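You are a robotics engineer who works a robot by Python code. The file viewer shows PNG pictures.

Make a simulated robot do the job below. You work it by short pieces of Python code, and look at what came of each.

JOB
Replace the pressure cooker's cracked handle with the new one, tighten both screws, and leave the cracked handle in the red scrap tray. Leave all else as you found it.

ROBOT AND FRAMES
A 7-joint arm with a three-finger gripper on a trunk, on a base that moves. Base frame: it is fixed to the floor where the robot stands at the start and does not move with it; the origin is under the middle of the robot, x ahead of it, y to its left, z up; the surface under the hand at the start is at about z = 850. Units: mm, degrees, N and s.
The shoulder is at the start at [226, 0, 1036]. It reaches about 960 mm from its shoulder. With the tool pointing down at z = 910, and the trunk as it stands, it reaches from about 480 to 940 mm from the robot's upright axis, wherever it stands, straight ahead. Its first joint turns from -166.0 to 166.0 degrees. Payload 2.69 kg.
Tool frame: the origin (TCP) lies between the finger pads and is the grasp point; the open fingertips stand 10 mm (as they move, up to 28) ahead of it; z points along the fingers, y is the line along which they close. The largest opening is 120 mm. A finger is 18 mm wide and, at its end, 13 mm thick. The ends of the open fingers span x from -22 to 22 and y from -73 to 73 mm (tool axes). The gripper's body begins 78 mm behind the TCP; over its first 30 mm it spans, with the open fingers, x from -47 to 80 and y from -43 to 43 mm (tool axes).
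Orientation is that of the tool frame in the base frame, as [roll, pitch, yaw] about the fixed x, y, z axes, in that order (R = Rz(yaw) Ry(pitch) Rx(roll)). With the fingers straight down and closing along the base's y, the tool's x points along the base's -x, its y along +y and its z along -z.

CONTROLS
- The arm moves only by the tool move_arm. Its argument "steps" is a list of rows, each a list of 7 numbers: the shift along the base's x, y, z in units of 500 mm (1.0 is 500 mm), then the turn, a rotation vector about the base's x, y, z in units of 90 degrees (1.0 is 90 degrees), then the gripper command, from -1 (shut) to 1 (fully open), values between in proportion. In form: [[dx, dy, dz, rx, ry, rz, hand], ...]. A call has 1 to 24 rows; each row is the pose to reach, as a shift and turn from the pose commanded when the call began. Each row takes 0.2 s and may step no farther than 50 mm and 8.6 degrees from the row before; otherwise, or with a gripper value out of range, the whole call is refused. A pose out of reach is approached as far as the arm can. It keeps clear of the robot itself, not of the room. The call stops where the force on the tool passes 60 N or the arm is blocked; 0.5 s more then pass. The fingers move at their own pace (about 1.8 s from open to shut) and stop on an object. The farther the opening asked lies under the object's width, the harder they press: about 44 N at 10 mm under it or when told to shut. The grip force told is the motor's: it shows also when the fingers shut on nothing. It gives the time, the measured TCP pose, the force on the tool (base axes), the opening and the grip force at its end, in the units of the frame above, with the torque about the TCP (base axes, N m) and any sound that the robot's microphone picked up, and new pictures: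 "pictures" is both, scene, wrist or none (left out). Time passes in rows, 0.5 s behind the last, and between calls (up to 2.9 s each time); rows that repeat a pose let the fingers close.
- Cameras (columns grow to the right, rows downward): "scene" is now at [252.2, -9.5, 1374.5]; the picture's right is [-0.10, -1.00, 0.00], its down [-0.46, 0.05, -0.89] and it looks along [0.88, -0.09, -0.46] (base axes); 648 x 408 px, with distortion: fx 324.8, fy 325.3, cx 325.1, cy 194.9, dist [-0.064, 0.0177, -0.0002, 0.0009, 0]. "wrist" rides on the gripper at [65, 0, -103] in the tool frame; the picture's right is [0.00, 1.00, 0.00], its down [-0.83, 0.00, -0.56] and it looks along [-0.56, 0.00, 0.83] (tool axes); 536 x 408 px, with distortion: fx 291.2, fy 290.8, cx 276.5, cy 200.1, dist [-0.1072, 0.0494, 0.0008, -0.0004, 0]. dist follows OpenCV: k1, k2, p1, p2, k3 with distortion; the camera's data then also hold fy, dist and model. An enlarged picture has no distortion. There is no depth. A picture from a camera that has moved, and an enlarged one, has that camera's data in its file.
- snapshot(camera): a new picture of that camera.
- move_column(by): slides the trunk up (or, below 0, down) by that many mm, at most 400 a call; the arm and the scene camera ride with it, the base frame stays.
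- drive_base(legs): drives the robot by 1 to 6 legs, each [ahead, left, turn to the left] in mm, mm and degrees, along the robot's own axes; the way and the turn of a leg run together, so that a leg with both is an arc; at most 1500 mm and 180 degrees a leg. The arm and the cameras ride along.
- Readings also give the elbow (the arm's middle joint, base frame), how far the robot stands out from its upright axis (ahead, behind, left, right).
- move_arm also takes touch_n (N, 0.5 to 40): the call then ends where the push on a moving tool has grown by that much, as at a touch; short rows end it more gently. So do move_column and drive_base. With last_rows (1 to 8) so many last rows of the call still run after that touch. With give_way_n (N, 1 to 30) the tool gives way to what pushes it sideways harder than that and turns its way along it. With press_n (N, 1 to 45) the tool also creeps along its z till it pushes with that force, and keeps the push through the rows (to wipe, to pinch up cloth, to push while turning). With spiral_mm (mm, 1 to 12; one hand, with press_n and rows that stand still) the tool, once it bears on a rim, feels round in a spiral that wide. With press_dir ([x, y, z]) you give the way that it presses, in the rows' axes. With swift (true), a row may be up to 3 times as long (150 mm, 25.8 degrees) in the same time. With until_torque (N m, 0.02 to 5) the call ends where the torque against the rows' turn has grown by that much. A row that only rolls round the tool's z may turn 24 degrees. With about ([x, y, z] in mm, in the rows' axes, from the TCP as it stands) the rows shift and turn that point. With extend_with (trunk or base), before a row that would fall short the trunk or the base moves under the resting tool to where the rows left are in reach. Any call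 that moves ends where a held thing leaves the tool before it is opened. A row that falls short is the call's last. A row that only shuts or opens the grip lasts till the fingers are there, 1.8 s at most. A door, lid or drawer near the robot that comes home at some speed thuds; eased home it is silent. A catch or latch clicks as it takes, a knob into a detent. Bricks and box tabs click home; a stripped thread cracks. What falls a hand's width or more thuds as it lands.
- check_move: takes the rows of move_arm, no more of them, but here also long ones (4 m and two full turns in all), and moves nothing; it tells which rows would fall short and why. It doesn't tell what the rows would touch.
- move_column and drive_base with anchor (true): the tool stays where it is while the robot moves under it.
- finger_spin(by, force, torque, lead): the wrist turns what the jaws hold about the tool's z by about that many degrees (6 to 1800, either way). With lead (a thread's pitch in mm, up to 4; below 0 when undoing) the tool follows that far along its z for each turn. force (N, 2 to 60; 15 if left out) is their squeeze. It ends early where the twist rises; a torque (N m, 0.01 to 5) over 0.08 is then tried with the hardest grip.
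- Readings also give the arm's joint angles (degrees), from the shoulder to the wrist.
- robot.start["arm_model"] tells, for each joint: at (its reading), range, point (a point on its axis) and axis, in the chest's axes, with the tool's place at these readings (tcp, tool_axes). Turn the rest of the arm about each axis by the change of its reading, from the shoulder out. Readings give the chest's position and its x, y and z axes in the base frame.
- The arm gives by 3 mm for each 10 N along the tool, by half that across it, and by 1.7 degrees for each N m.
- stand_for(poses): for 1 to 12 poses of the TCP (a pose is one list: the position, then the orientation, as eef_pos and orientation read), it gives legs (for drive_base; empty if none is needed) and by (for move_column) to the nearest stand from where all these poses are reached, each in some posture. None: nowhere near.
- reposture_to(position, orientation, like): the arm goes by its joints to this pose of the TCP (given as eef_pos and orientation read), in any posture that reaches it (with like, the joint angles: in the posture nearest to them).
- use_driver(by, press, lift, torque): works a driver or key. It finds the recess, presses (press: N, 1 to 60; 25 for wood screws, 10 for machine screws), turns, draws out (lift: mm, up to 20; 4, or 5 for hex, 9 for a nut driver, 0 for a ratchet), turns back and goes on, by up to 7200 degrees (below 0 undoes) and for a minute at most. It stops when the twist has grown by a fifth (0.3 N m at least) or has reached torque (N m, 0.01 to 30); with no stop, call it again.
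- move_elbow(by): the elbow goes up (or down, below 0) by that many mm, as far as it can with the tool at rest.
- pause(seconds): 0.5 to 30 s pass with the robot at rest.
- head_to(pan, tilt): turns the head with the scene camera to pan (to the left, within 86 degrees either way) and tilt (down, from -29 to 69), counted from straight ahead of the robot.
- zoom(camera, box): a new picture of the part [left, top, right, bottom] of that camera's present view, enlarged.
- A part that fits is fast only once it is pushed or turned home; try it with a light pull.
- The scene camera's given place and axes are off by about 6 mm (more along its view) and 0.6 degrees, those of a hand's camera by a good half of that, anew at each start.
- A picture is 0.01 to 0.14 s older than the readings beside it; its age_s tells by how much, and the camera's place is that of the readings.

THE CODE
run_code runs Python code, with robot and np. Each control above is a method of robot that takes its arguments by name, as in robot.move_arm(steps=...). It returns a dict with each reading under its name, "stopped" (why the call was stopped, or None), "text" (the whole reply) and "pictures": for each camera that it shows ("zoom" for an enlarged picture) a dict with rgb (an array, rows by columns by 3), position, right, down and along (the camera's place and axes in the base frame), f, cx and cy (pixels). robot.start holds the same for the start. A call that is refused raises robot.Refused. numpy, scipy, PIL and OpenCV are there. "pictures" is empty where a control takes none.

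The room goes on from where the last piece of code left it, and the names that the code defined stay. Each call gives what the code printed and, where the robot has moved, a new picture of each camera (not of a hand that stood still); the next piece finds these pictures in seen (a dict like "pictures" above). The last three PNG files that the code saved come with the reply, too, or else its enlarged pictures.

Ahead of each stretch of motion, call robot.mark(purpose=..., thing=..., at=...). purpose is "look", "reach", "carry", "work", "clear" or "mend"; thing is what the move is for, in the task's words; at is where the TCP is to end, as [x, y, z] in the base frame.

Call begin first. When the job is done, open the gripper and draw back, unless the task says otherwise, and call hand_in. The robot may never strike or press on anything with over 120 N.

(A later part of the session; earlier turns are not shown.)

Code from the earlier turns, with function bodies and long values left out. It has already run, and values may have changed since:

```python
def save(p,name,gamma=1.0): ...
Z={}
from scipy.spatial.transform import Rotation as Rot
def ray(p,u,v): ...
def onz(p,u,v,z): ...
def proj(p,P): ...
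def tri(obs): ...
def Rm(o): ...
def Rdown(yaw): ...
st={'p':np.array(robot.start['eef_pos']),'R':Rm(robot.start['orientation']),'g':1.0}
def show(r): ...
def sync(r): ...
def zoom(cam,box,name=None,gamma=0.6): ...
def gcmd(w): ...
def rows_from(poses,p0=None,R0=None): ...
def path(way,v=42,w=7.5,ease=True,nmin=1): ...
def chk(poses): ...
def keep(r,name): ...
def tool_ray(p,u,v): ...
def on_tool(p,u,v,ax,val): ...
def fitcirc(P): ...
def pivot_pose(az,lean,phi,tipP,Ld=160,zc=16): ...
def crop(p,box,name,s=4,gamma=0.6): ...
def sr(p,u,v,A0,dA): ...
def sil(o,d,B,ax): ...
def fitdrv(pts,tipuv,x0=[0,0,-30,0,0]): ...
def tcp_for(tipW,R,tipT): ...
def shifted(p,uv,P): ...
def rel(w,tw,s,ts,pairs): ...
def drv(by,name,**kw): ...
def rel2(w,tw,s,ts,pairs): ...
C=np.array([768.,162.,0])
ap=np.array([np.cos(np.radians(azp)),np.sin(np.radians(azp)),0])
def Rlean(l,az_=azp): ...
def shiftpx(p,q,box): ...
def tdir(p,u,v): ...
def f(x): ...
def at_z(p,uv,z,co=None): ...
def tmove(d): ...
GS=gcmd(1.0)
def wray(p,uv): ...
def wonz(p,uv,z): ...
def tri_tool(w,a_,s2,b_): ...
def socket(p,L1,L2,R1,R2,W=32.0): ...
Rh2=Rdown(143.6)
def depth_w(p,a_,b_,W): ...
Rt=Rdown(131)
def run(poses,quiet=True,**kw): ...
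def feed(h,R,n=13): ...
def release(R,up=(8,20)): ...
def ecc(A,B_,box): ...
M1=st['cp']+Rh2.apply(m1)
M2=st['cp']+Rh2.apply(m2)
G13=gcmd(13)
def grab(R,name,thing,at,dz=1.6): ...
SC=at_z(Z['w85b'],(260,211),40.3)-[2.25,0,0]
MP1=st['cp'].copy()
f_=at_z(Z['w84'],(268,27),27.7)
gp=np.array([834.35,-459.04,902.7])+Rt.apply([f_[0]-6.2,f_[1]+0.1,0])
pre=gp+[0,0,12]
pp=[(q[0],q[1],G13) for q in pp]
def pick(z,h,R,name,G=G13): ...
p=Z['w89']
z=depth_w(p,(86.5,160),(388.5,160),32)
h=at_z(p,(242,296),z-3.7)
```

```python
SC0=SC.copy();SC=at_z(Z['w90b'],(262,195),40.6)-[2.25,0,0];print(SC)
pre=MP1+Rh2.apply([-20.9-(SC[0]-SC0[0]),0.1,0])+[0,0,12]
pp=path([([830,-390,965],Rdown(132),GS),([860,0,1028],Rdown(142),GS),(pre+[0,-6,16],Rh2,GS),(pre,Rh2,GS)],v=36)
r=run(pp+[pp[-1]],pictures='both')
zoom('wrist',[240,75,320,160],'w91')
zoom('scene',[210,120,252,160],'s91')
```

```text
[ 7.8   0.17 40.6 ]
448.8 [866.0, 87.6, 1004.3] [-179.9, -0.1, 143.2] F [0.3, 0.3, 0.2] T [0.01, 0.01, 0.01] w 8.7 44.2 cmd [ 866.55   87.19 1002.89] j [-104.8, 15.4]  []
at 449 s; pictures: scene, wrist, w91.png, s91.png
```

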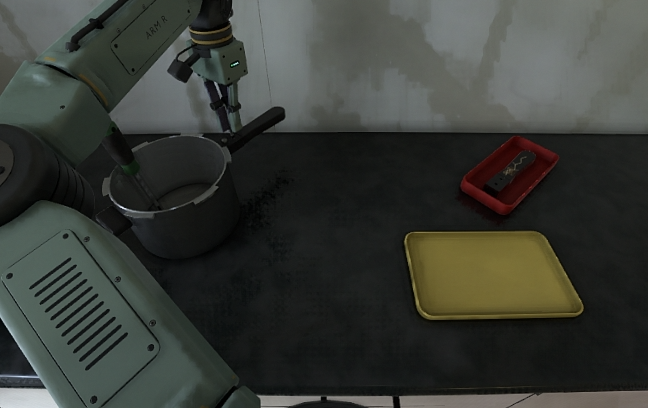

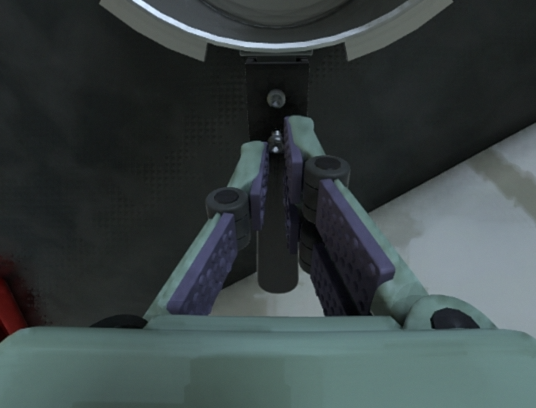

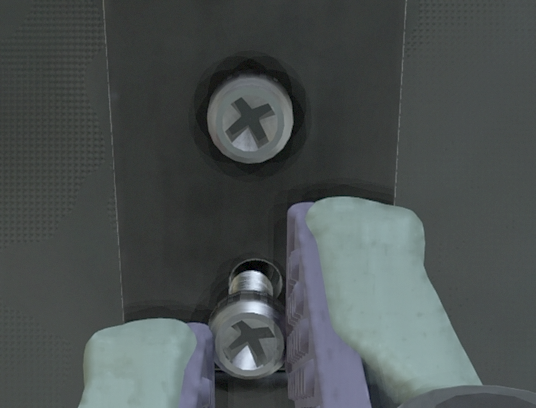

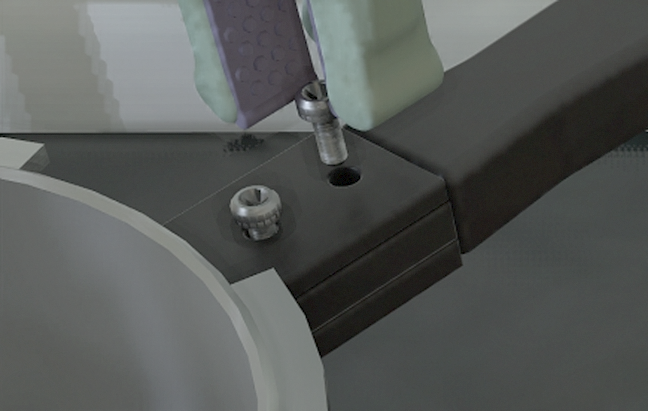

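```python
p=Z['w91'];z=depth_w(p,(109,100),(401,100),32.0);h=at_z(p,(256,258),z)-[3.1,0,0];print(z,h,at_z(p,(256,282),z),at_z(p,(250,270),40.6))
h=(h+at_z(p,(256,282),z))/2
r=feed(h,Rh2,9)
zoom('wrist',[240,75,320,160],'w92')
zoom('scene',[210,120,252,160],'s92')
```

```text
46.857243621042095 [ 6.13  0.69 46.86] [ 6.31  0.7  46.86] [10.09 -0.01 40.6 ]
d [-1.57  0.52  6.26]
451.3 [869.2, 87.8, 991.2] [-179.9, -0.2, 143.2] F [-1.5, -0.2, -2.7] T [0.03, 0.03, 0.0] w 8.7 43.9 cmd [868.1   86.66 991.2 ] j [-104.1, 15.2] stopped in row 8: the force on the tool changed by as much as was aske []
at 451 s; pictures: scene, wrist, w92.png, s92.png
```

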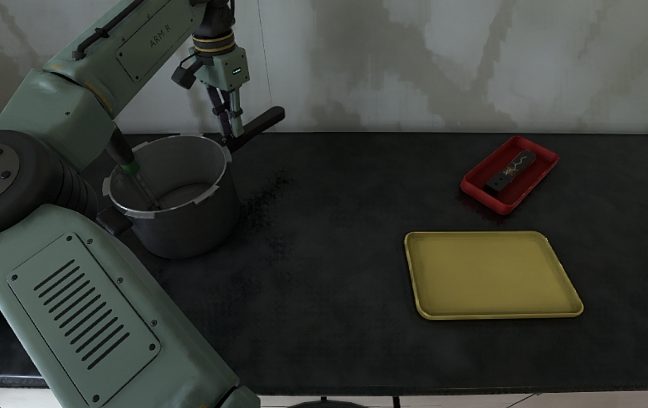

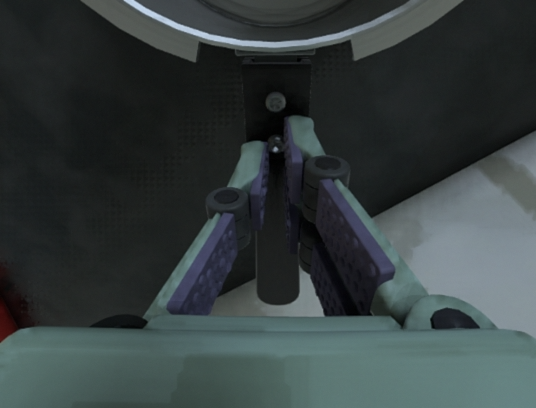

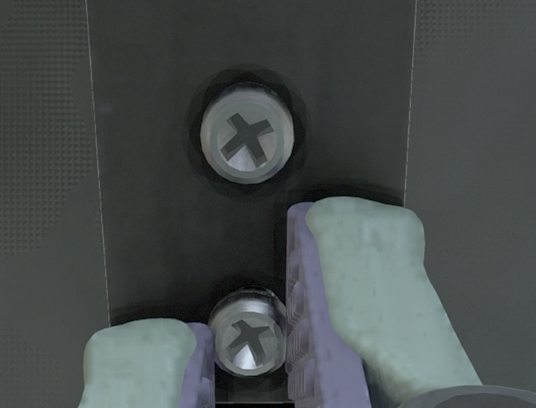

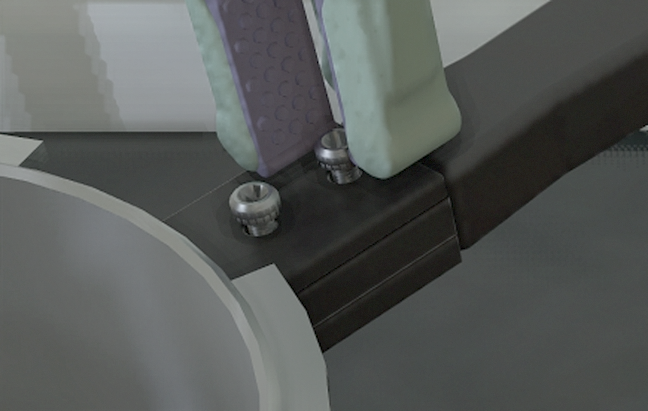

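```python
MP2=st['cp'].copy()
robot.mark(purpose='clear',thing='screw',at=list(map(float,st['cp']+[0,0,24])))
r=release(Rh2,(8,24))
zoom('wrist',[240,70,320,160],'w93')
zoom('scene',[210,120,252,160],'s93')
Rp=Rlean(9.3);pk=np.array([786.1,249.6,1027.5])+[-19.8,14.5,0];upv=Rp.apply([0,0,-1])
pre=pk+upv*66
robot.mark(purpose='reach',thing='screwdriver',at=list(map(float,pk)))
G50=gcmd(50)
pp=path([([850,125,1075],Rdown(170),gcmd(28)),([795,235,1108],Rlean(6,-125),G50),(pre,Rp,G50)],v=36);chk(pp)
r=run(pp+[pp[-1]],pictures='both')
zoom('wrist',[225,60,335,190],'w94')
```

```text
452.8 [868.7, 84.5, 1017.0] [-179.9, -0.2, 143.2] F [-0.6, -0.5, -0.4] T [0.01, 0.01, 0.03] w 17.5 0.0 cmd [ 868.1    86.66 1015.2 ] j [-106.4, 15.9]  []
every row is in reach
457.3 [768.9, 274.7, 1094.5] [179.9, -9.4, -103.3] F [0.2, 0.2, 1.0] T [0.01, 0.0, 0.01] w 49.6 0.1 cmd [ 768.7   274.49 1092.63] j [-114.8, -66.9]  []
at 457 s; pictures: scene, wrist, w93.png, s93.png, w94.png
```

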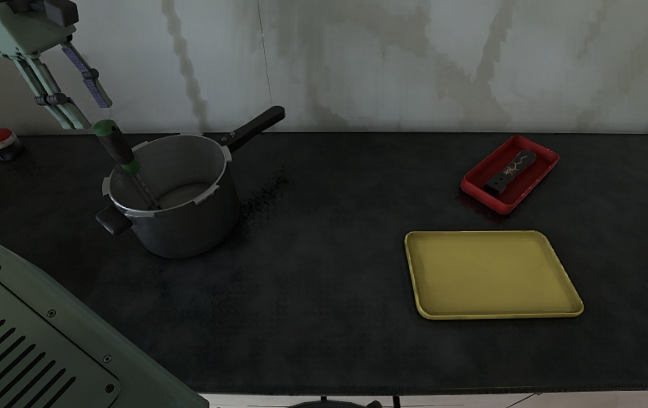

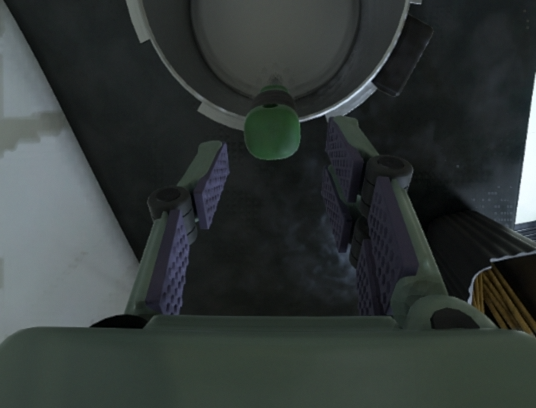

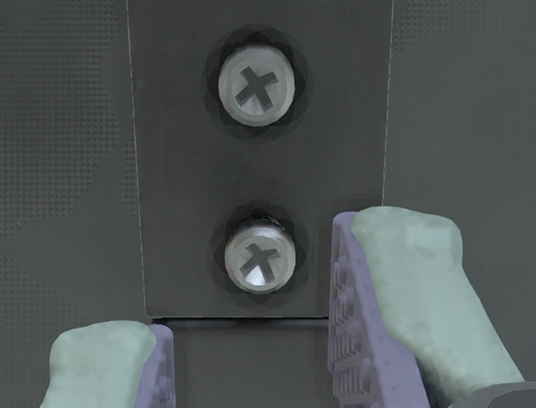

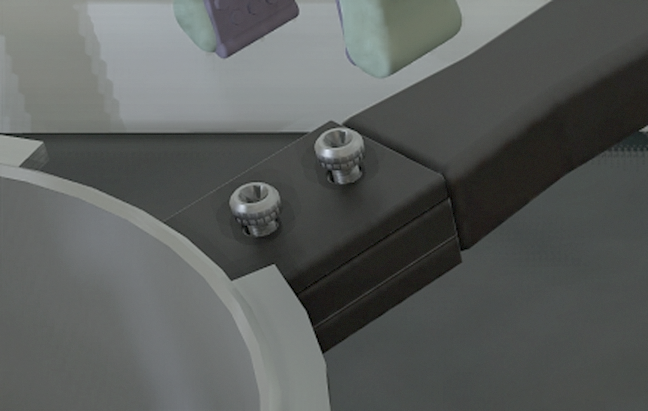

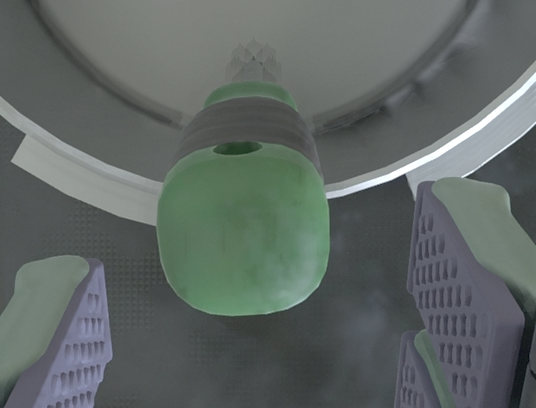

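```python
w=Z['w94']
B,ax=fitdrv([(w,157,225),(w,165,275),(w,195,307),(w,243,316),(w,290,308),(w,320,278),(w,329,225),(w,168,175),(w,318,175),(w,182,135),(w,306,135),(w,206,102),(w,250,83),(w,295,102)],(w,254,56),x0=[0,-2,42,0,0])
```

```text
butt [ 2.4  -4.49 48.37] tip [ -0.    -2.54 251.86] tilt [-0.68  0.55] res [-0.16  0.16  0.12 -1.09  0.35  0.5   0.27  0.37 -0.3   0.9  -0.02  0.51 -1.99  1.2   0.    0.2   0.  ]
at 457 s; pictures: none, as the robot has not moved
```

```python
p1=tmove([2.6,-2.9,65])
r=run(path([(tmove([2.6,-2.9,25]),Rp,G50),(p1,Rp,gcmd(43))],v=20)+[(p1,Rp,gcmd(43))],pictures='wrist')
zoom('wrist',[220,70,340,240],'w95')
zoom('wrist',[245,75,310,135],'w95t')
```

```text
458.6 [769.0, 259.9, 1031.7] [-179.8, -9.2, -103.4] F [-1.1, 0.5, 0.6] T [0.01, -0.02, 0.04] w 42.8 0.0 cmd [ 768.38  261.02 1028.93] j [-107.2, -72.8]  []
at 459 s; pictures: scene, wrist, w95.png, w95t.png
```

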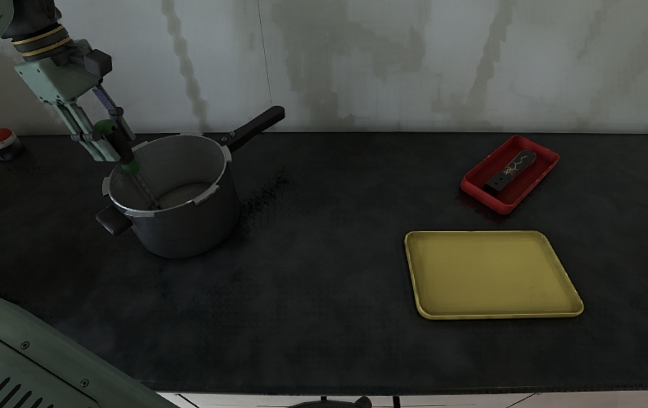

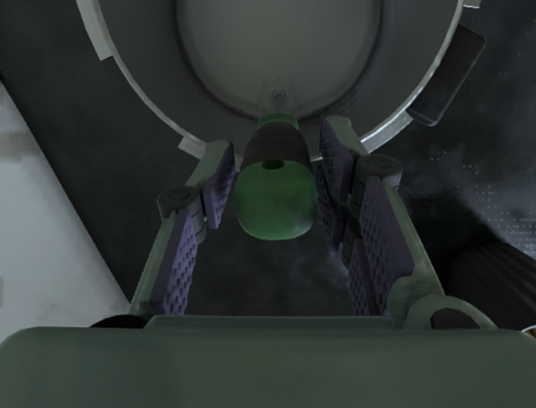

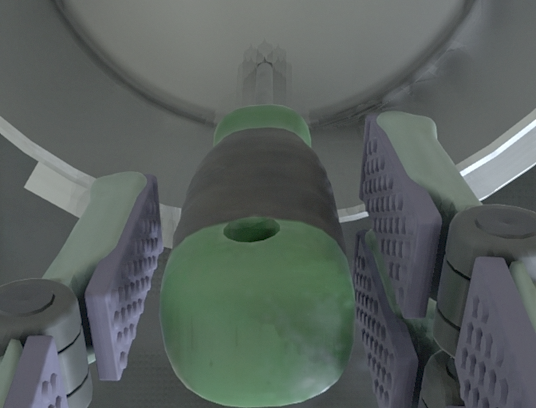

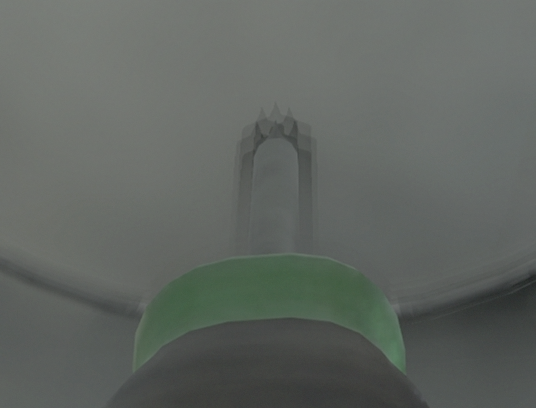

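```python
w,wt=Z['w95'],Z['w95t']
pts=[(w,160,315),(w,169,362),(w,200,395),(w,258,407),(w,316,395),(w,346,360),(w,355,312),(w,173,250),(w,341,250),(w,192,180),(w,326,180),(wt,133,355),(wt,156,293),(wt,210,262),(wt,272,253),(wt,333,262),(wt,384,296),(wt,406,358)]
B,ax=fitdrv(pts,(wt,275,123))
Bt=np.array([0.1,-1.5,-23.5])
tx=np.degrees(ax[0])-0.1;ty=(np.degrees(ax[1])-0.16)
Rn_=st['cR']*Rot.from_euler('yx',[tx,-ty],degrees=True)
pn=st['cp']+st['cR'].apply(B)-Rn_.apply(Bt);print(st['cR'].inv().apply(pn-st['cp']),tx,ty)
```

```text
butt [ -1.39   0.   -21.47] tip [ -4.3   2.5 182. ] tilt [-0.82  0.7 ] res [-0.52 -0.03 -0.22 -1.19 -0.05 -0.01 -0.23 -0.23 -0.7   0.39 -0.02  0.16  0.44 -1.28 -1.97 -0.96  0.56  0.44  0.04  0.84  0.  ]
[-1.87  1.72  2.01] -0.9178649510836925 0.5438334098678062
at 459 s; pictures: none, as the robot has not moved
```

```python
B,ax=fitdrv(pts,(wt,275,123),x0=[-2,-1.2,-19,-0.01,0.01])
tx=np.degrees(ax[0])-0.1;ty=(np.degrees(ax[1])-0.16)
Rn_=st['cR']*Rot.from_euler('yx',[tx,-ty],degrees=True)
pn=st['cp']+st['cR'].apply(B)-Rn_.apply(Bt);dd=st['cR'].inv().apply(pn-st['cp']);print(dd,tx,ty)
if np.linalg.norm(dd)<8:
    g43=st['g']
    r=run([((pn+st['cp'])/2,Rn_,g43),(pn,Rn_,g43),(pn,Rn_,g43),(pn,Rn_,-1),(pn,Rn_,-1),(pn,Rn_,-1)],pictures='wrist')
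    zoom('wrist',[220,70,340,240],'w96')
    zoom('wrist',[245,75,310,135],'w96t')
```

```text
butt [ -3.5   -0.01 -18.98] tip [ -4.6    2.53 184.51] tilt [-0.31  0.71] res [-0.06  0.33  0.08 -0.92  0.26  0.36  0.26  0.24 -0.25  0.86  0.47  0.42  0.77 -0.85 -1.5  -0.53  0.9   0.72  0.06  0.28  0.01]
[-3.76  1.72  4.5 ] -0.41121786421446704 0.5546457186606083
460.7 [768.3, 263.6, 1026.5] [179.6, -8.9, -103.3] F [0.3, 0.0, 1.2] T [0.01, -0.03, 0.0] w 32.1 44.0 cmd [ 767.38  264.32 1023.87] j [-106.6, -72.2]  []
at 461 s; pictures: scene, wrist, w96.png, w96t.png
```

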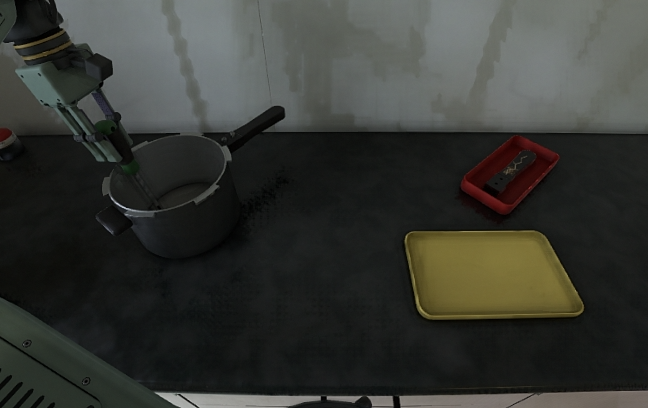

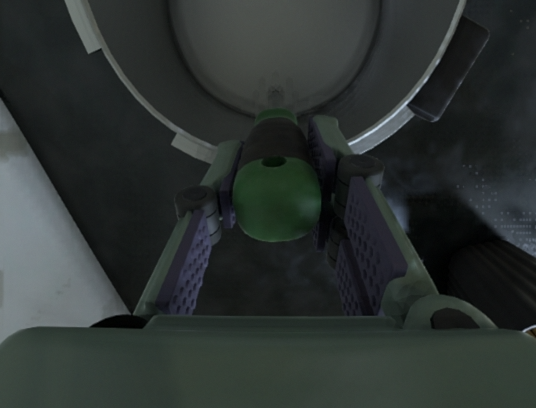

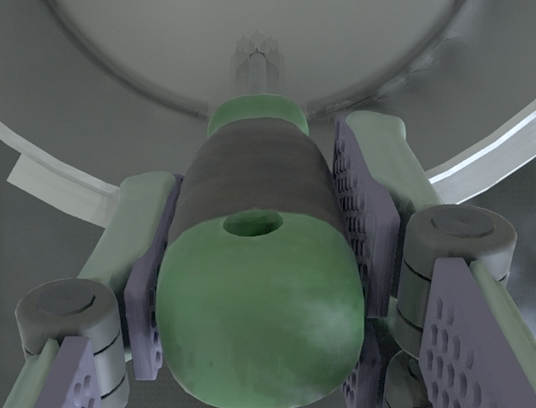

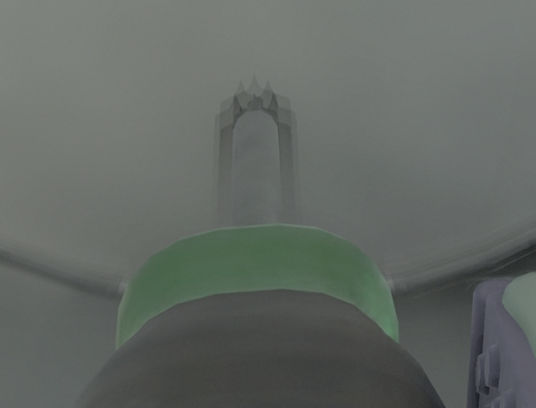

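```python
print(at_z(Z['w13t'],(264,102),175.5),at_z(Z['w96t'],(254,95),175.5))
tipT=at_z(Z['w96t'],(254,95),175.5)
C2=C+[-19.8,14.5,0];g=-1
sN3=M1+[0,0,7.5]
Rs=Rdown(-125)
pT=tcp_for(sN3+[0,0,14],Rs,tipT)
robot.mark(purpose='carry',thing='screwdriver to the inner screw',at=list(map(float,pT)))
pp=path([(st['cp']+ap*16+[0,0,40],Rlean(7),g),(tcp_for(C2+[40,-10,985],Rlean(2,-112),tipT),Rlean(2,-112),g),(pT+[-10,8,12],Rdown(-123),g),(pT,Rs,g)],v=34)
for p,R,_ in pp:
    t=p+R.apply(tipT);print(p,t,round(np.linalg.norm((t-C2)[:2])))
chk(pp)
```

```text
[  1.01   0.54 175.5 ] [  1.95  -0.87 175.5 ]
[ 765.22  259.09 1039.49] [758.99 232.93 866.05] 57
[ 763.86  246.21 1068.86] [759.51 223.97 894.82] 49
[ 767.11  229.74 1100.  ] [763.12 211.46 925.48] 38
[ 774.13  210.41 1130.46] [770.67 196.09 955.57] 30
[ 783.54  189.08 1153.11] [780.78 178.68 977.93] 33
[ 794.79  165.92 1161.95] [792.78 158.97 986.59] 48
[ 813.81  137.17 1165.71] [812.55 132.72 990.26] 78
[ 834.52  113.06 1167.  ] [834.19 110.94 991.5 ] 108
[ 843.78  105.76 1155.12] [843.38 103.66 979.62] 120
every row is in reach
at 461 s; pictures: scene, wrist
```

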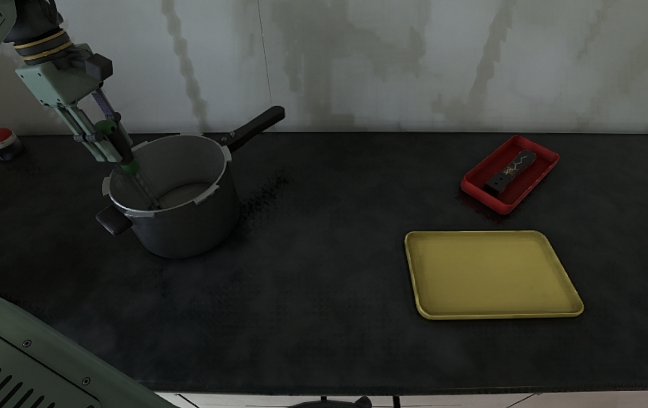

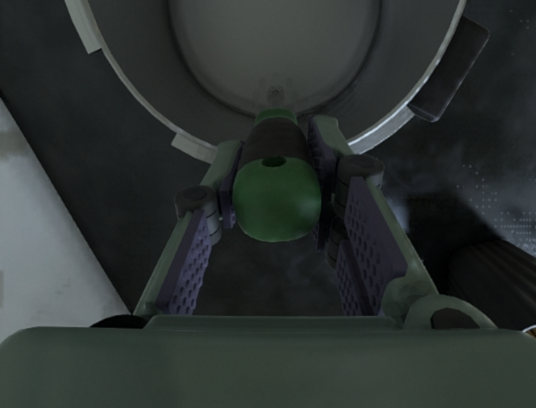

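```python
Rs=Rdown(-82)
pT=tcp_for(sN3+[0,0,11],Rs,tipT)
pp=path([(st['cp']+ap*16+[0,0,40],Rlean(7),g),(tcp_for(C2+[40,-10,985],Rlean(2,-92),tipT),Rlean(2,-92),g),(pT+[-10,8,15],Rdown(-83),g),(pT,Rs,g)],v=32)
chk(pp)
r=run(pp+[pp[-1]],pictures='both')
zoom('wrist',[245,60,310,110],'w97')
zoom('scene',[208,118,250,154],'s97')
```

```text
every row is in reach
463.2 [843.4, 103.8, 1154.9] [-180.0, 0.0, -82.2] F [0.4, -0.3, -0.5] T [0.02, 0.0, 0.03] w 32.1 44.0 cmd [ 842.24  105.47 1152.12] j [-113.1, -108.8]  []
at 463 s; pictures: scene, wrist, w97.png, s97.png
```

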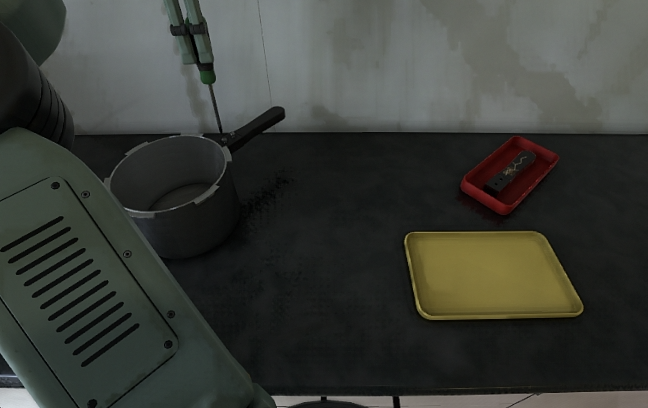

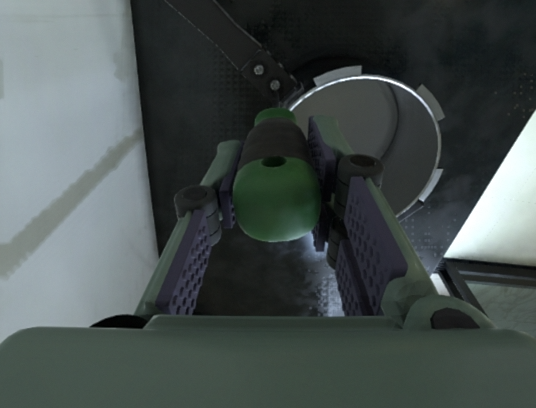

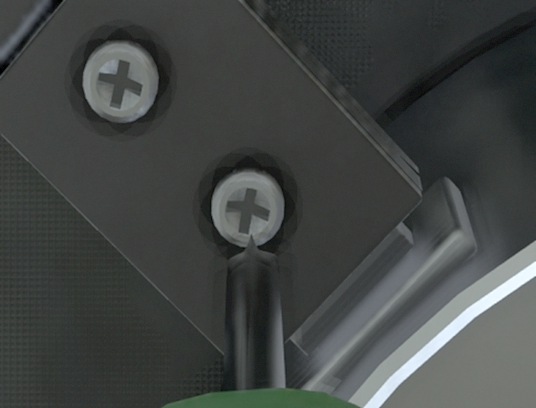

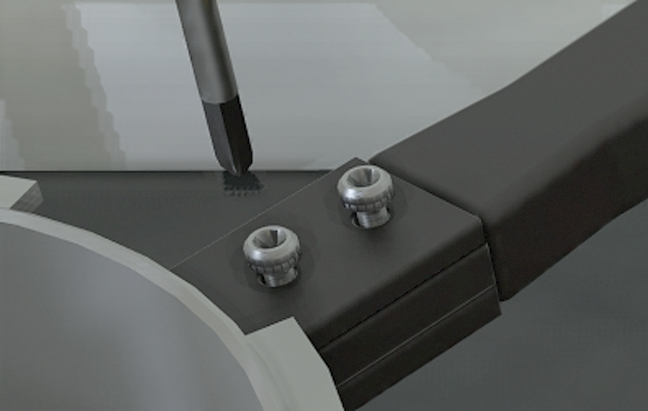

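```python
T,(a1,a2)=rel(Z['w97'],(252,240),Z['s97'],(241,175),[((247,210),(271,237)),((120,84),(365,177))])
D12=a2-a1
p1=st['cp']+(a1-T)+[0,0,4]
r=run([(p1+[0,0,3],Rs,g),(p1,Rs,g),(p1,Rs,g)])
zoom('wrist',[245,60,310,110],'w98')
zoom('scene',[208,118,250,154],'s98')
```

```text
cam shifts [ 0.11 -0.55 -0.13] [ 0.1  -6.03 -3.15]
[845.39 100.87 965.92] rel [  0.86  -1.12 -13.48] [0.72 0.72]
[862.4   88.34 966.33] rel [ 17.87 -13.64 -13.07] [1.15 1.15]
463.9 [843.4, 103.6, 1144.1] [179.9, 0.0, -82.3] F [-0.1, -0.8, -1.0] T [0.02, -0.01, 0.02] w 32.1 44.1 cmd [ 843.11  104.35 1142.63] j [-112.1, -109.7]  []
at 464 s; pictures: scene, wrist, w98.png, s98.png
```

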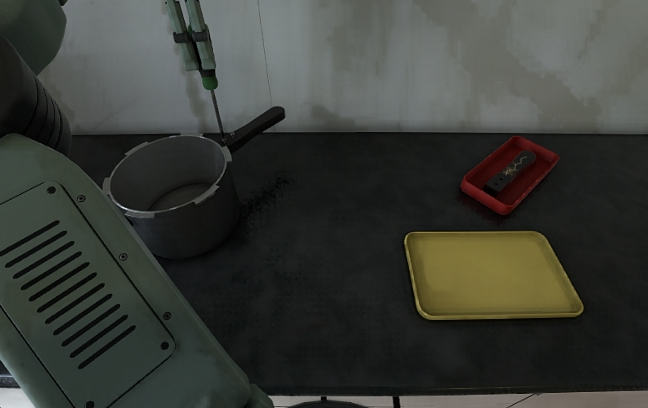

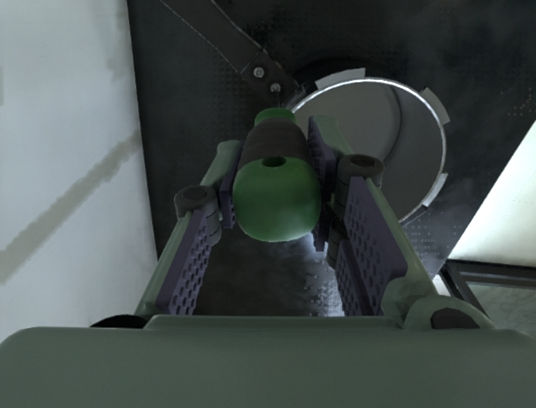

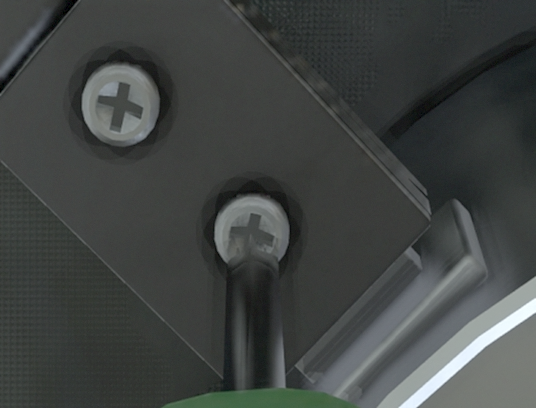

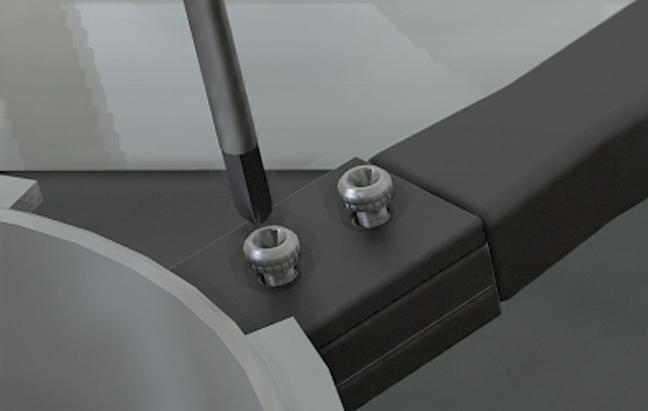

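```python
r=run([(st['cp']+[0.2,-1.1,0.5],Rs,g)])
robot.mark(purpose='work',thing='drive the inner screw in',at=list(map(float,st['cp']-[0,0,8])))
def drv(by,name,**kw):
    r=robot.use_driver(by=by,**kw);sync(r);st['cp']=st['p'].copy();st['cR']=st['R']
    tx=r['text'].split('\n');print(r['t'],r['eef_pos'],r['orientation'],r['ft_force'],r['wrist_torque'],r['joint angles'][-1],r['stopped'],[l for l in tx[tx.index([l for l in tx if l.startswith('head pan')][0])+1:]],[l for l in tx if 'sound' in l or 'click' in l or 'crack' in l])
    zoom('scene',[208,118,250,154],name)
    return r
r=drv(2200,'s99',press=10,lift=4)
zoom('wrist',[245,60,310,110],'w99')
```

```text
464.5 [844.0, 103.7, 1145.3] [-180.0, 0.0, -82.3] F [0.3, 0.4, 0.0] T [0.02, -0.01, -0.03] w 32.1 43.6 cmd [ 843.31  103.25 1143.13] j [-112.2, -109.8]  []
524.0 [846.6, 104.7, 1141.1] [179.7, -0.2, 50.0] [-0.2, 0.1, -0.9] [-0.02, -0.03, 0.0] 115.7 None ['turned: 961.0'] []
at 524 s; pictures: scene, wrist, s99.png, w99.png
```

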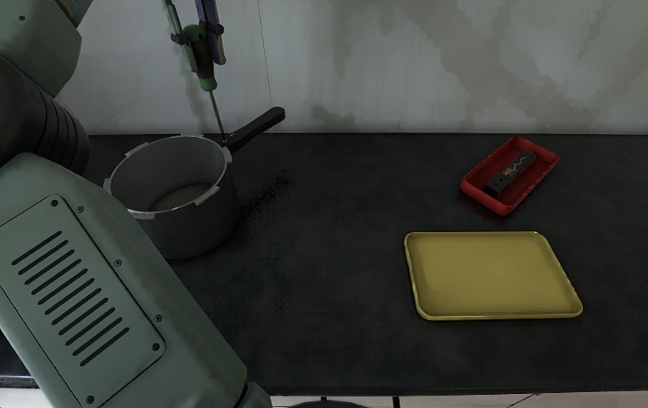

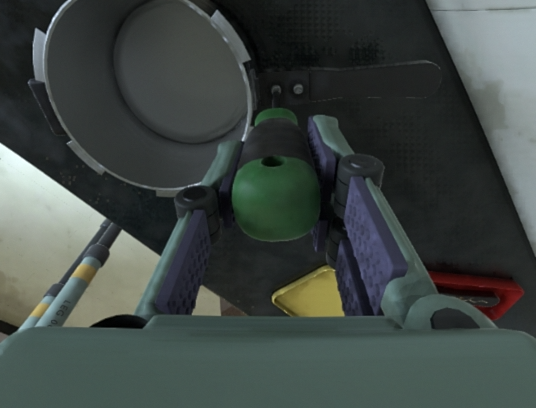

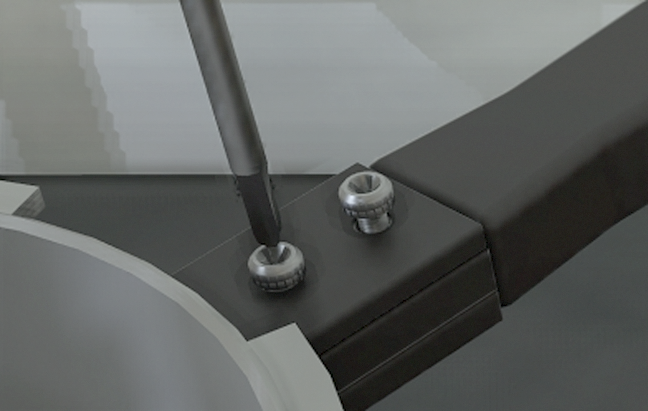

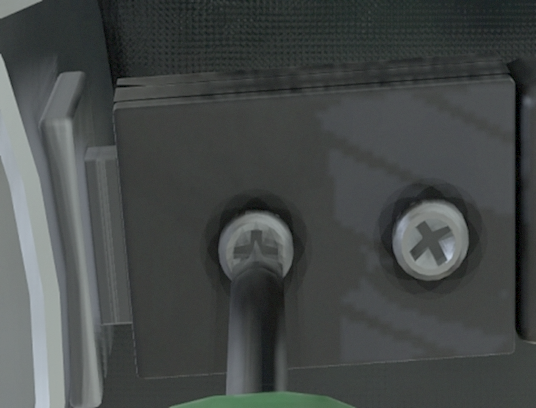

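```python
r=drv(1200,'s100',press=12,lift=4)
zoom('wrist',[245,60,310,110],'w100')
```

```text
572.0 [845.6, 102.9, 1139.2] [179.7, -0.5, 70.3] [-0.8, 0.4, -0.9] [0.01, -0.01, 0.01] 95.0 None ['turned: 913.0'] []
at 572 s; pictures: scene, wrist, s100.png, w100.png
```

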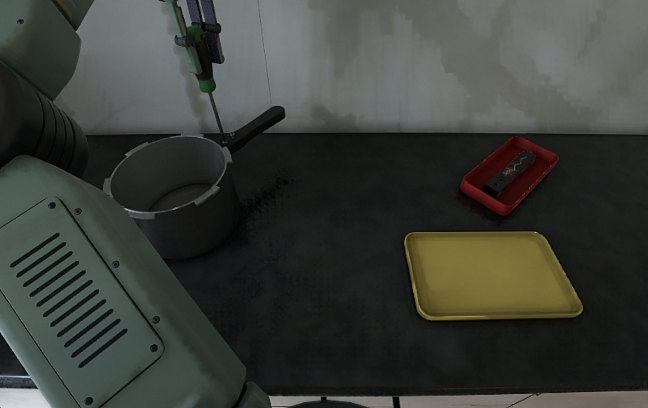

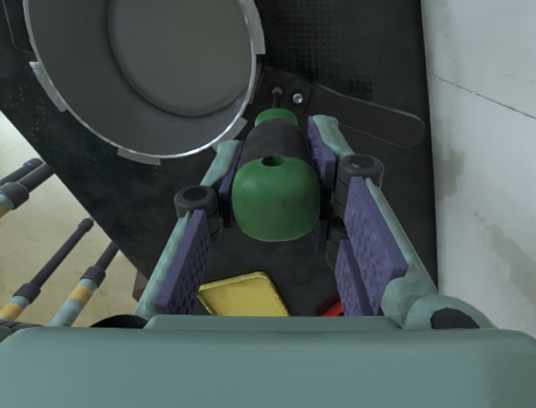

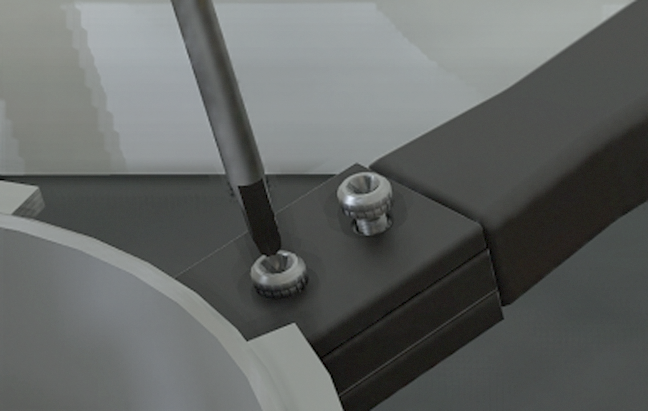

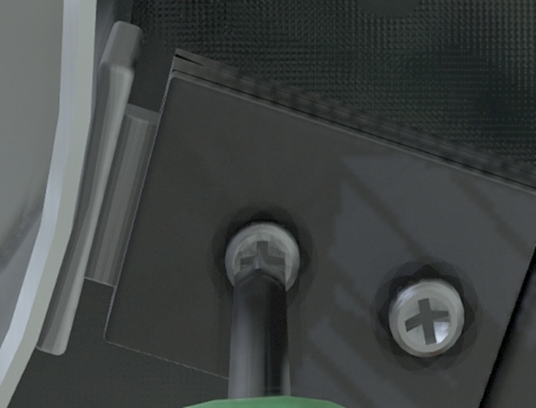

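```python
r=drv(720,'s101',press=14,lift=4)
print(r['text'])
zoom('wrist',[245,60,310,110],'w101')
```

```text
582.0 [844.7, 102.6, 1133.8] [179.8, -0.8, 108.5] [0.0, -0.8, 1.4] [0.0, 0.04, 0.03] 56.6 the twist has grown ['turned: 132.0', 'stopped: the twist has grown'] []
t: 582.0
eef_pos: [844.7, 102.6, 1133.8]
orientation: [179.8, -0.8, 108.5]
ft_force: [0.0, -0.8, 1.4]
wrist_torque: [0.0, 0.04, 0.03]
grip_width: 31.7
grip_force: 43.3
joint angles: [-54.6, 115.5, 72.6, 62.2, -105.5, -116.4, 56.6]
elbow: [531.3, 150.4, 1202.5]
trunk travel left (down, up): [-614.0, -1.0]
robot x, y, heading: [90.1, -90.7, -0.0]
stands out: [803.0, 306.0, 310.0, 306.0]
chest position: [216.0, -91.8, 1037.1]
chest axes: [[1.0, -0.0002, 0.0004], [0.0002, 1.0, 0.0001], [-0.0004, -0.0001, 1.0]]
head pan, tilt: [0.0, 46.1]
turned: 132.0
stopped: the twist has grown
at 582 s; pictures: scene, wrist, s101.png, w101.png
```

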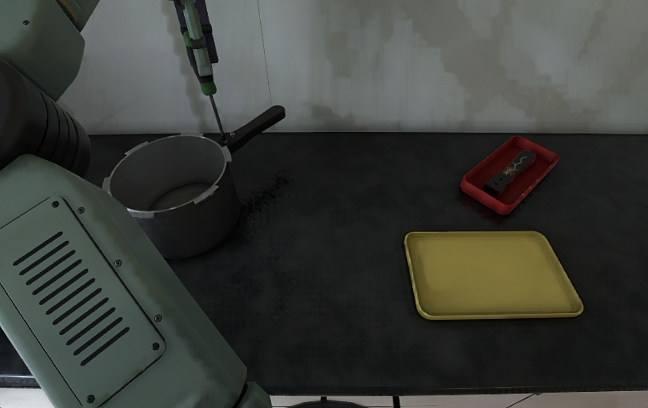

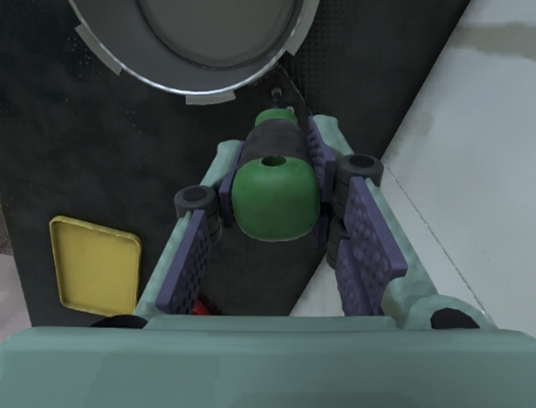

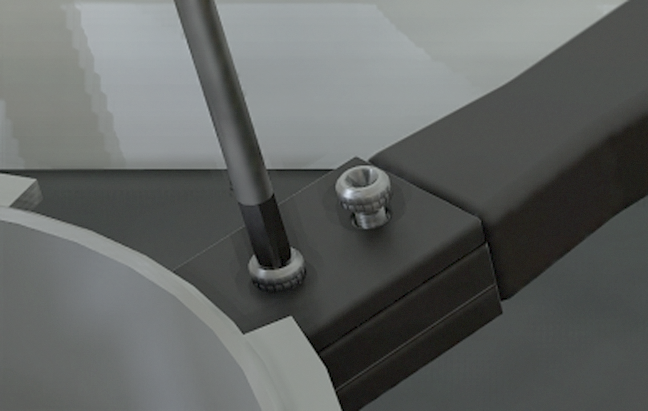

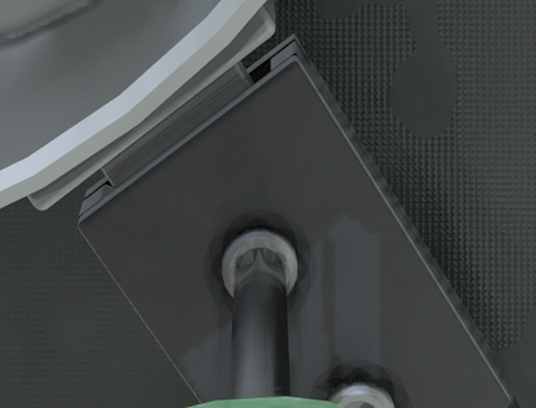

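```python
tipT=at_z(Z['w101'],(261,247),175.5);print(tipT)
def firm(deg,n,tq,press=16):
    Tp=st['cp']+st['cR'].apply(tipT);R0=st['cR'];y0=st['r']['orientation'][2]
    pp=[]
    for a_ in [0,0,0,0]+list(np.linspace(deg/n,deg,n)):
        R=Rot.from_euler('z',-a_,degrees=True)*R0;pp.append((Tp-R.apply(tipT),R,-1))
    r=run(pp,press_n=press,until_torque=tq,quiet=False,pictures='both');print('turned',y0-r['orientation'][2]);return r
robot.mark(purpose='work',thing='tighten the inner screw',at=list(map(float,st['cp'])))
ref=robot.snapshot(camera='scene')['pictures']['scene']
r=firm(48,16,0.7)
print(ecc(ref,r['pictures']['scene'],[110,170,240,260]),ecc(ref,r['pictures']['scene'],[265,100,292,125]),ecc(ref,r['pictures']['scene'],[455,130,565,220]))
zoom('scene',[208,118,250,154],'s102')
```

```text
[  0.71   0.31 175.5 ]
t: 586.8
eef_pos: [842.0, 103.3, 1133.2]
orientation: [179.2, -0.3, 61.4]
ft_force: [0.0, -1.6, 14.5]
wrist_torque: [-0.25, 0.02, 0.36]
grip_width: 31.7
grip_force: 44.0
joint angles: [-55.6, 114.0, 70.1, 63.6, -104.6, -116.6, 102.7]
elbow: [527.5, 157.6, 1196.0]
joints allow a turn about the tool's z of: [60.0, -280.0]
trunk travel left (down, up): [-614.0, -1.0]
robot x, y, heading: [90.1, -90.7, -0.0]
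stands out: [802.0, 306.0, 315.0, 306.0]
chest position: [214.6, -89.9, 1038.0]
chest axes: [[1.0, -0.0002, 0.0013], [0.0002, 1.0, 0.0004], [-0.0013, -0.0004, 1.0]]
head pan, tilt: [0.0, 46.1]
turned 47.1
(array([-2.85, -2.21], dtype=float32), 0.921) (array([5.85, 3.1 ], dtype=float32), 0.978) (array([-0.42,  0.11], dtype=float32), 0.973)
at 587 s; pictures: scene, wrist, s102.png
```

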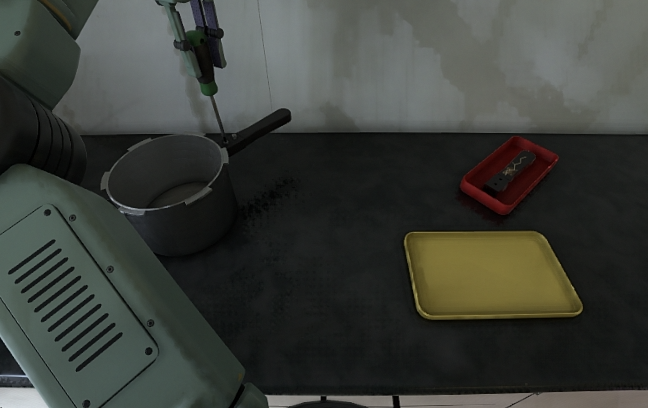

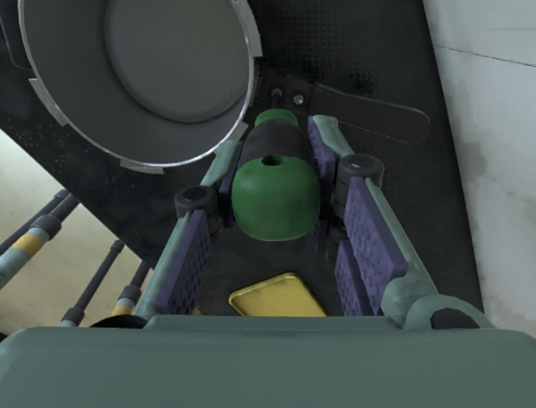

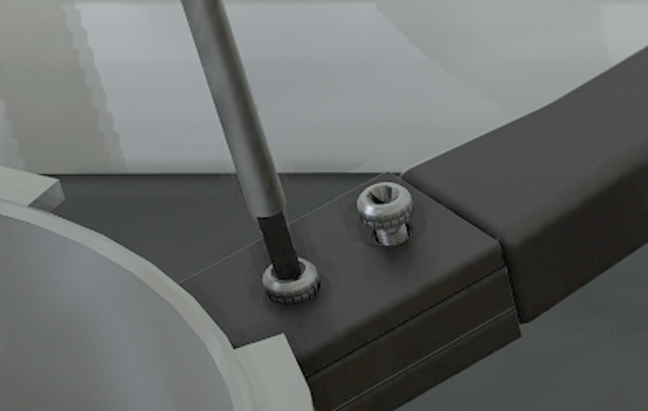

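```python
Rs=Rdown(63);p0=st['cp'].copy();Tp=p0+st['cR'].apply(tipT)
ha=np.radians(-37-6.5);T2=Tp+20.9*np.array([np.cos(ha),np.sin(ha),0])+[0,0,13]
pT=tcp_for(T2,Rs,tipT)
robot.mark(purpose='reach',thing='outer screw',at=list(map(float,pT)))
r=run([(p0+[0,0,4],st['cR'],g),(p0+[0,0,9],st['cR'],g),(p0+[0,0,16],Rs,g),((p0+pT)/2+[0,0,11],Rs,g),(pT+[0,0,2],Rs,g),(pT,Rs,g),(pT,Rs,g)],pictures='both')
zoom('wrist',[245,60,310,110],'w103')
zoom('scene',[210,118,252,154],'s103')
```

```text
588.3 [861.9, 90.6, 1141.0] [-179.3, -0.3, 62.1] F [-1.1, 0.5, 3.0] T [0.07, 0.12, 0.03] w 31.7 44.1 cmd [ 859.76   88.53 1146.23] j [-115.6, 104.7]  []
at 588 s; pictures: scene, wrist, w103.png, s103.png
```

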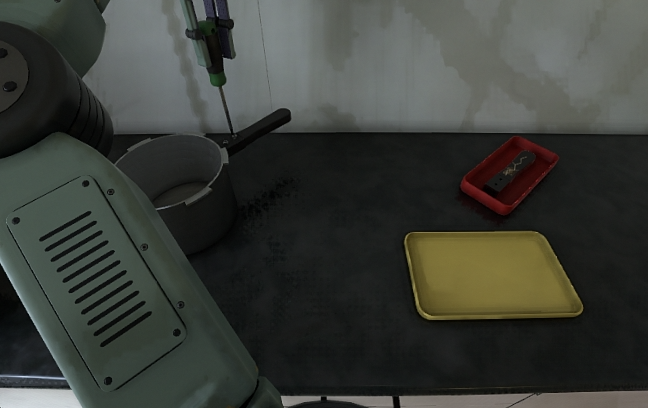

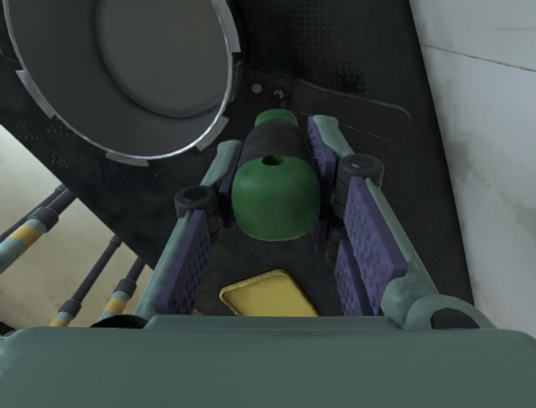

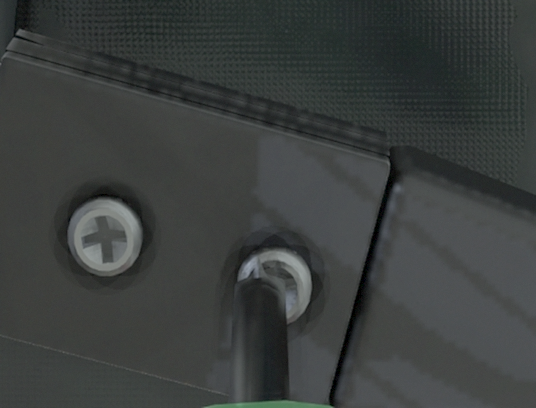

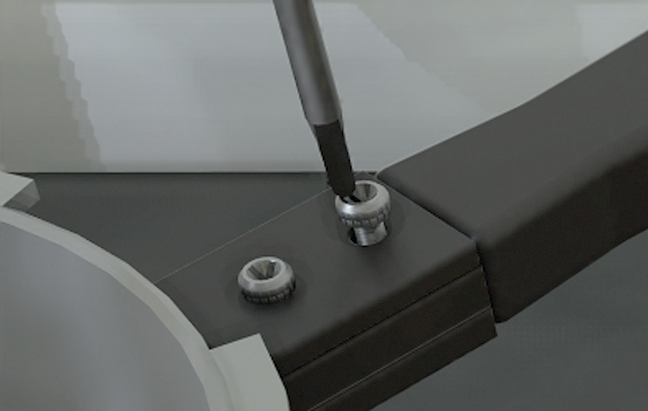

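```python
st['cp']=st['p']-[0,0,1.0];st['cR']=st['R']
Tp=st['cp']+st['cR'].apply(tipT);Rs=Rdown(62)
T2=Tp+st['R'].apply([-2.2,2.2,0])+[0,0,5.5];pT=tcp_for(T2,Rs,tipT)
r=run([(st['cp']+[0,0,4],st['cR'],g),(pT,Rs,g),(pT,Rs,g)],pictures='both')
zoom('wrist',[245,60,310,110],'w104')
zoom('scene',[210,118,252,154],'s104')
```

```text
589.3 [860.8, 88.1, 1144.5] [-179.9, -0.2, 62.2] F [0.1, -0.1, 0.1] T [0.03, -0.03, -0.01] w 31.7 43.7 cmd [ 861.35   89.44 1145.48] j [-115.6, 104.4]  []
at 589 s; pictures: scene, wrist, w104.png, s104.png
```

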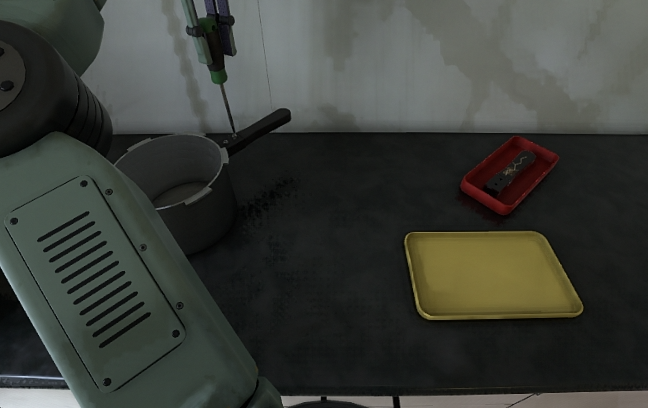

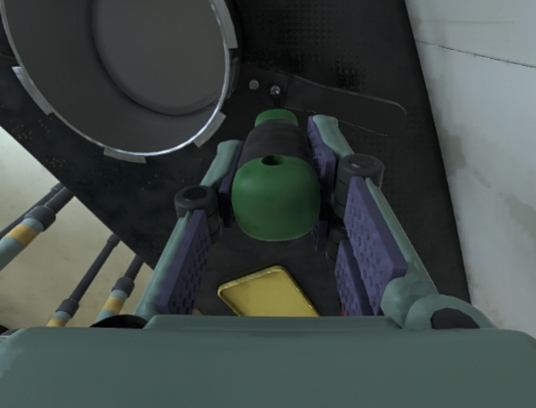

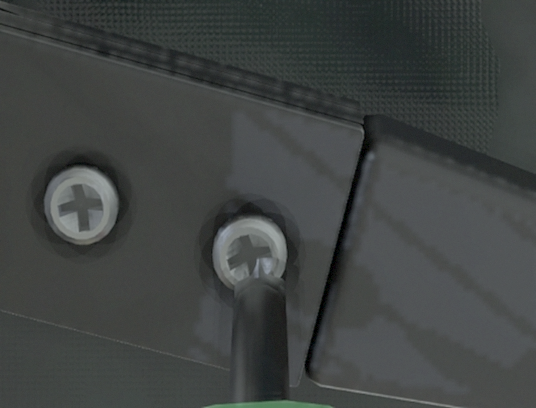

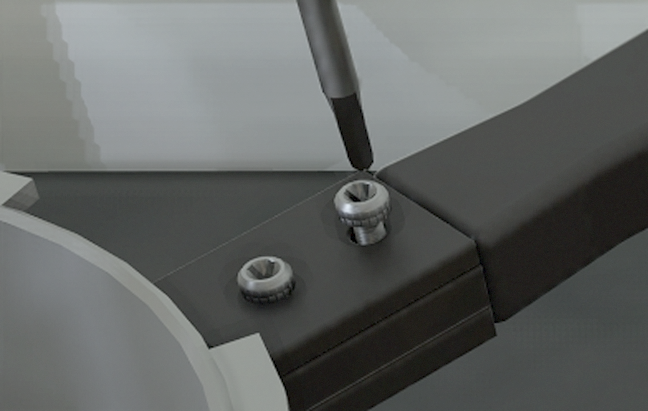

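```python
tipT=at_z(Z['w104'],(259,264),175.5);print(tipT)
r=run([(st['cp']+[-0.8,0.8,0.3],Rs,g)])
robot.mark(purpose='work',thing='drive the outer screw in',at=list(map(float,st['cp']-[0,0,8])))
r=drv(2400,'s105',press=10,lift=4)
zoom('wrist',[245,60,310,110],'w105')
```

```text
[ -1.25   0.07 175.5 ]
589.7 [860.1, 89.4, 1145.9] [-179.9, -0.2, 62.2] F [-0.2, 0.3, -0.4] T [0.02, 0.0, 0.02] w 31.7 43.5 cmd [ 860.55   90.24 1145.78] j [-115.5, 104.4]  []
642.9 [859.6, 86.5, 1142.3] [180.0, -0.8, 36.9] [-0.2, 0.4, -1.0] [0.03, -0.01, 0.01] 127.8 None ['turned: 393.0'] []
at 643 s; pictures: scene, wrist, s105.png, w105.png
```

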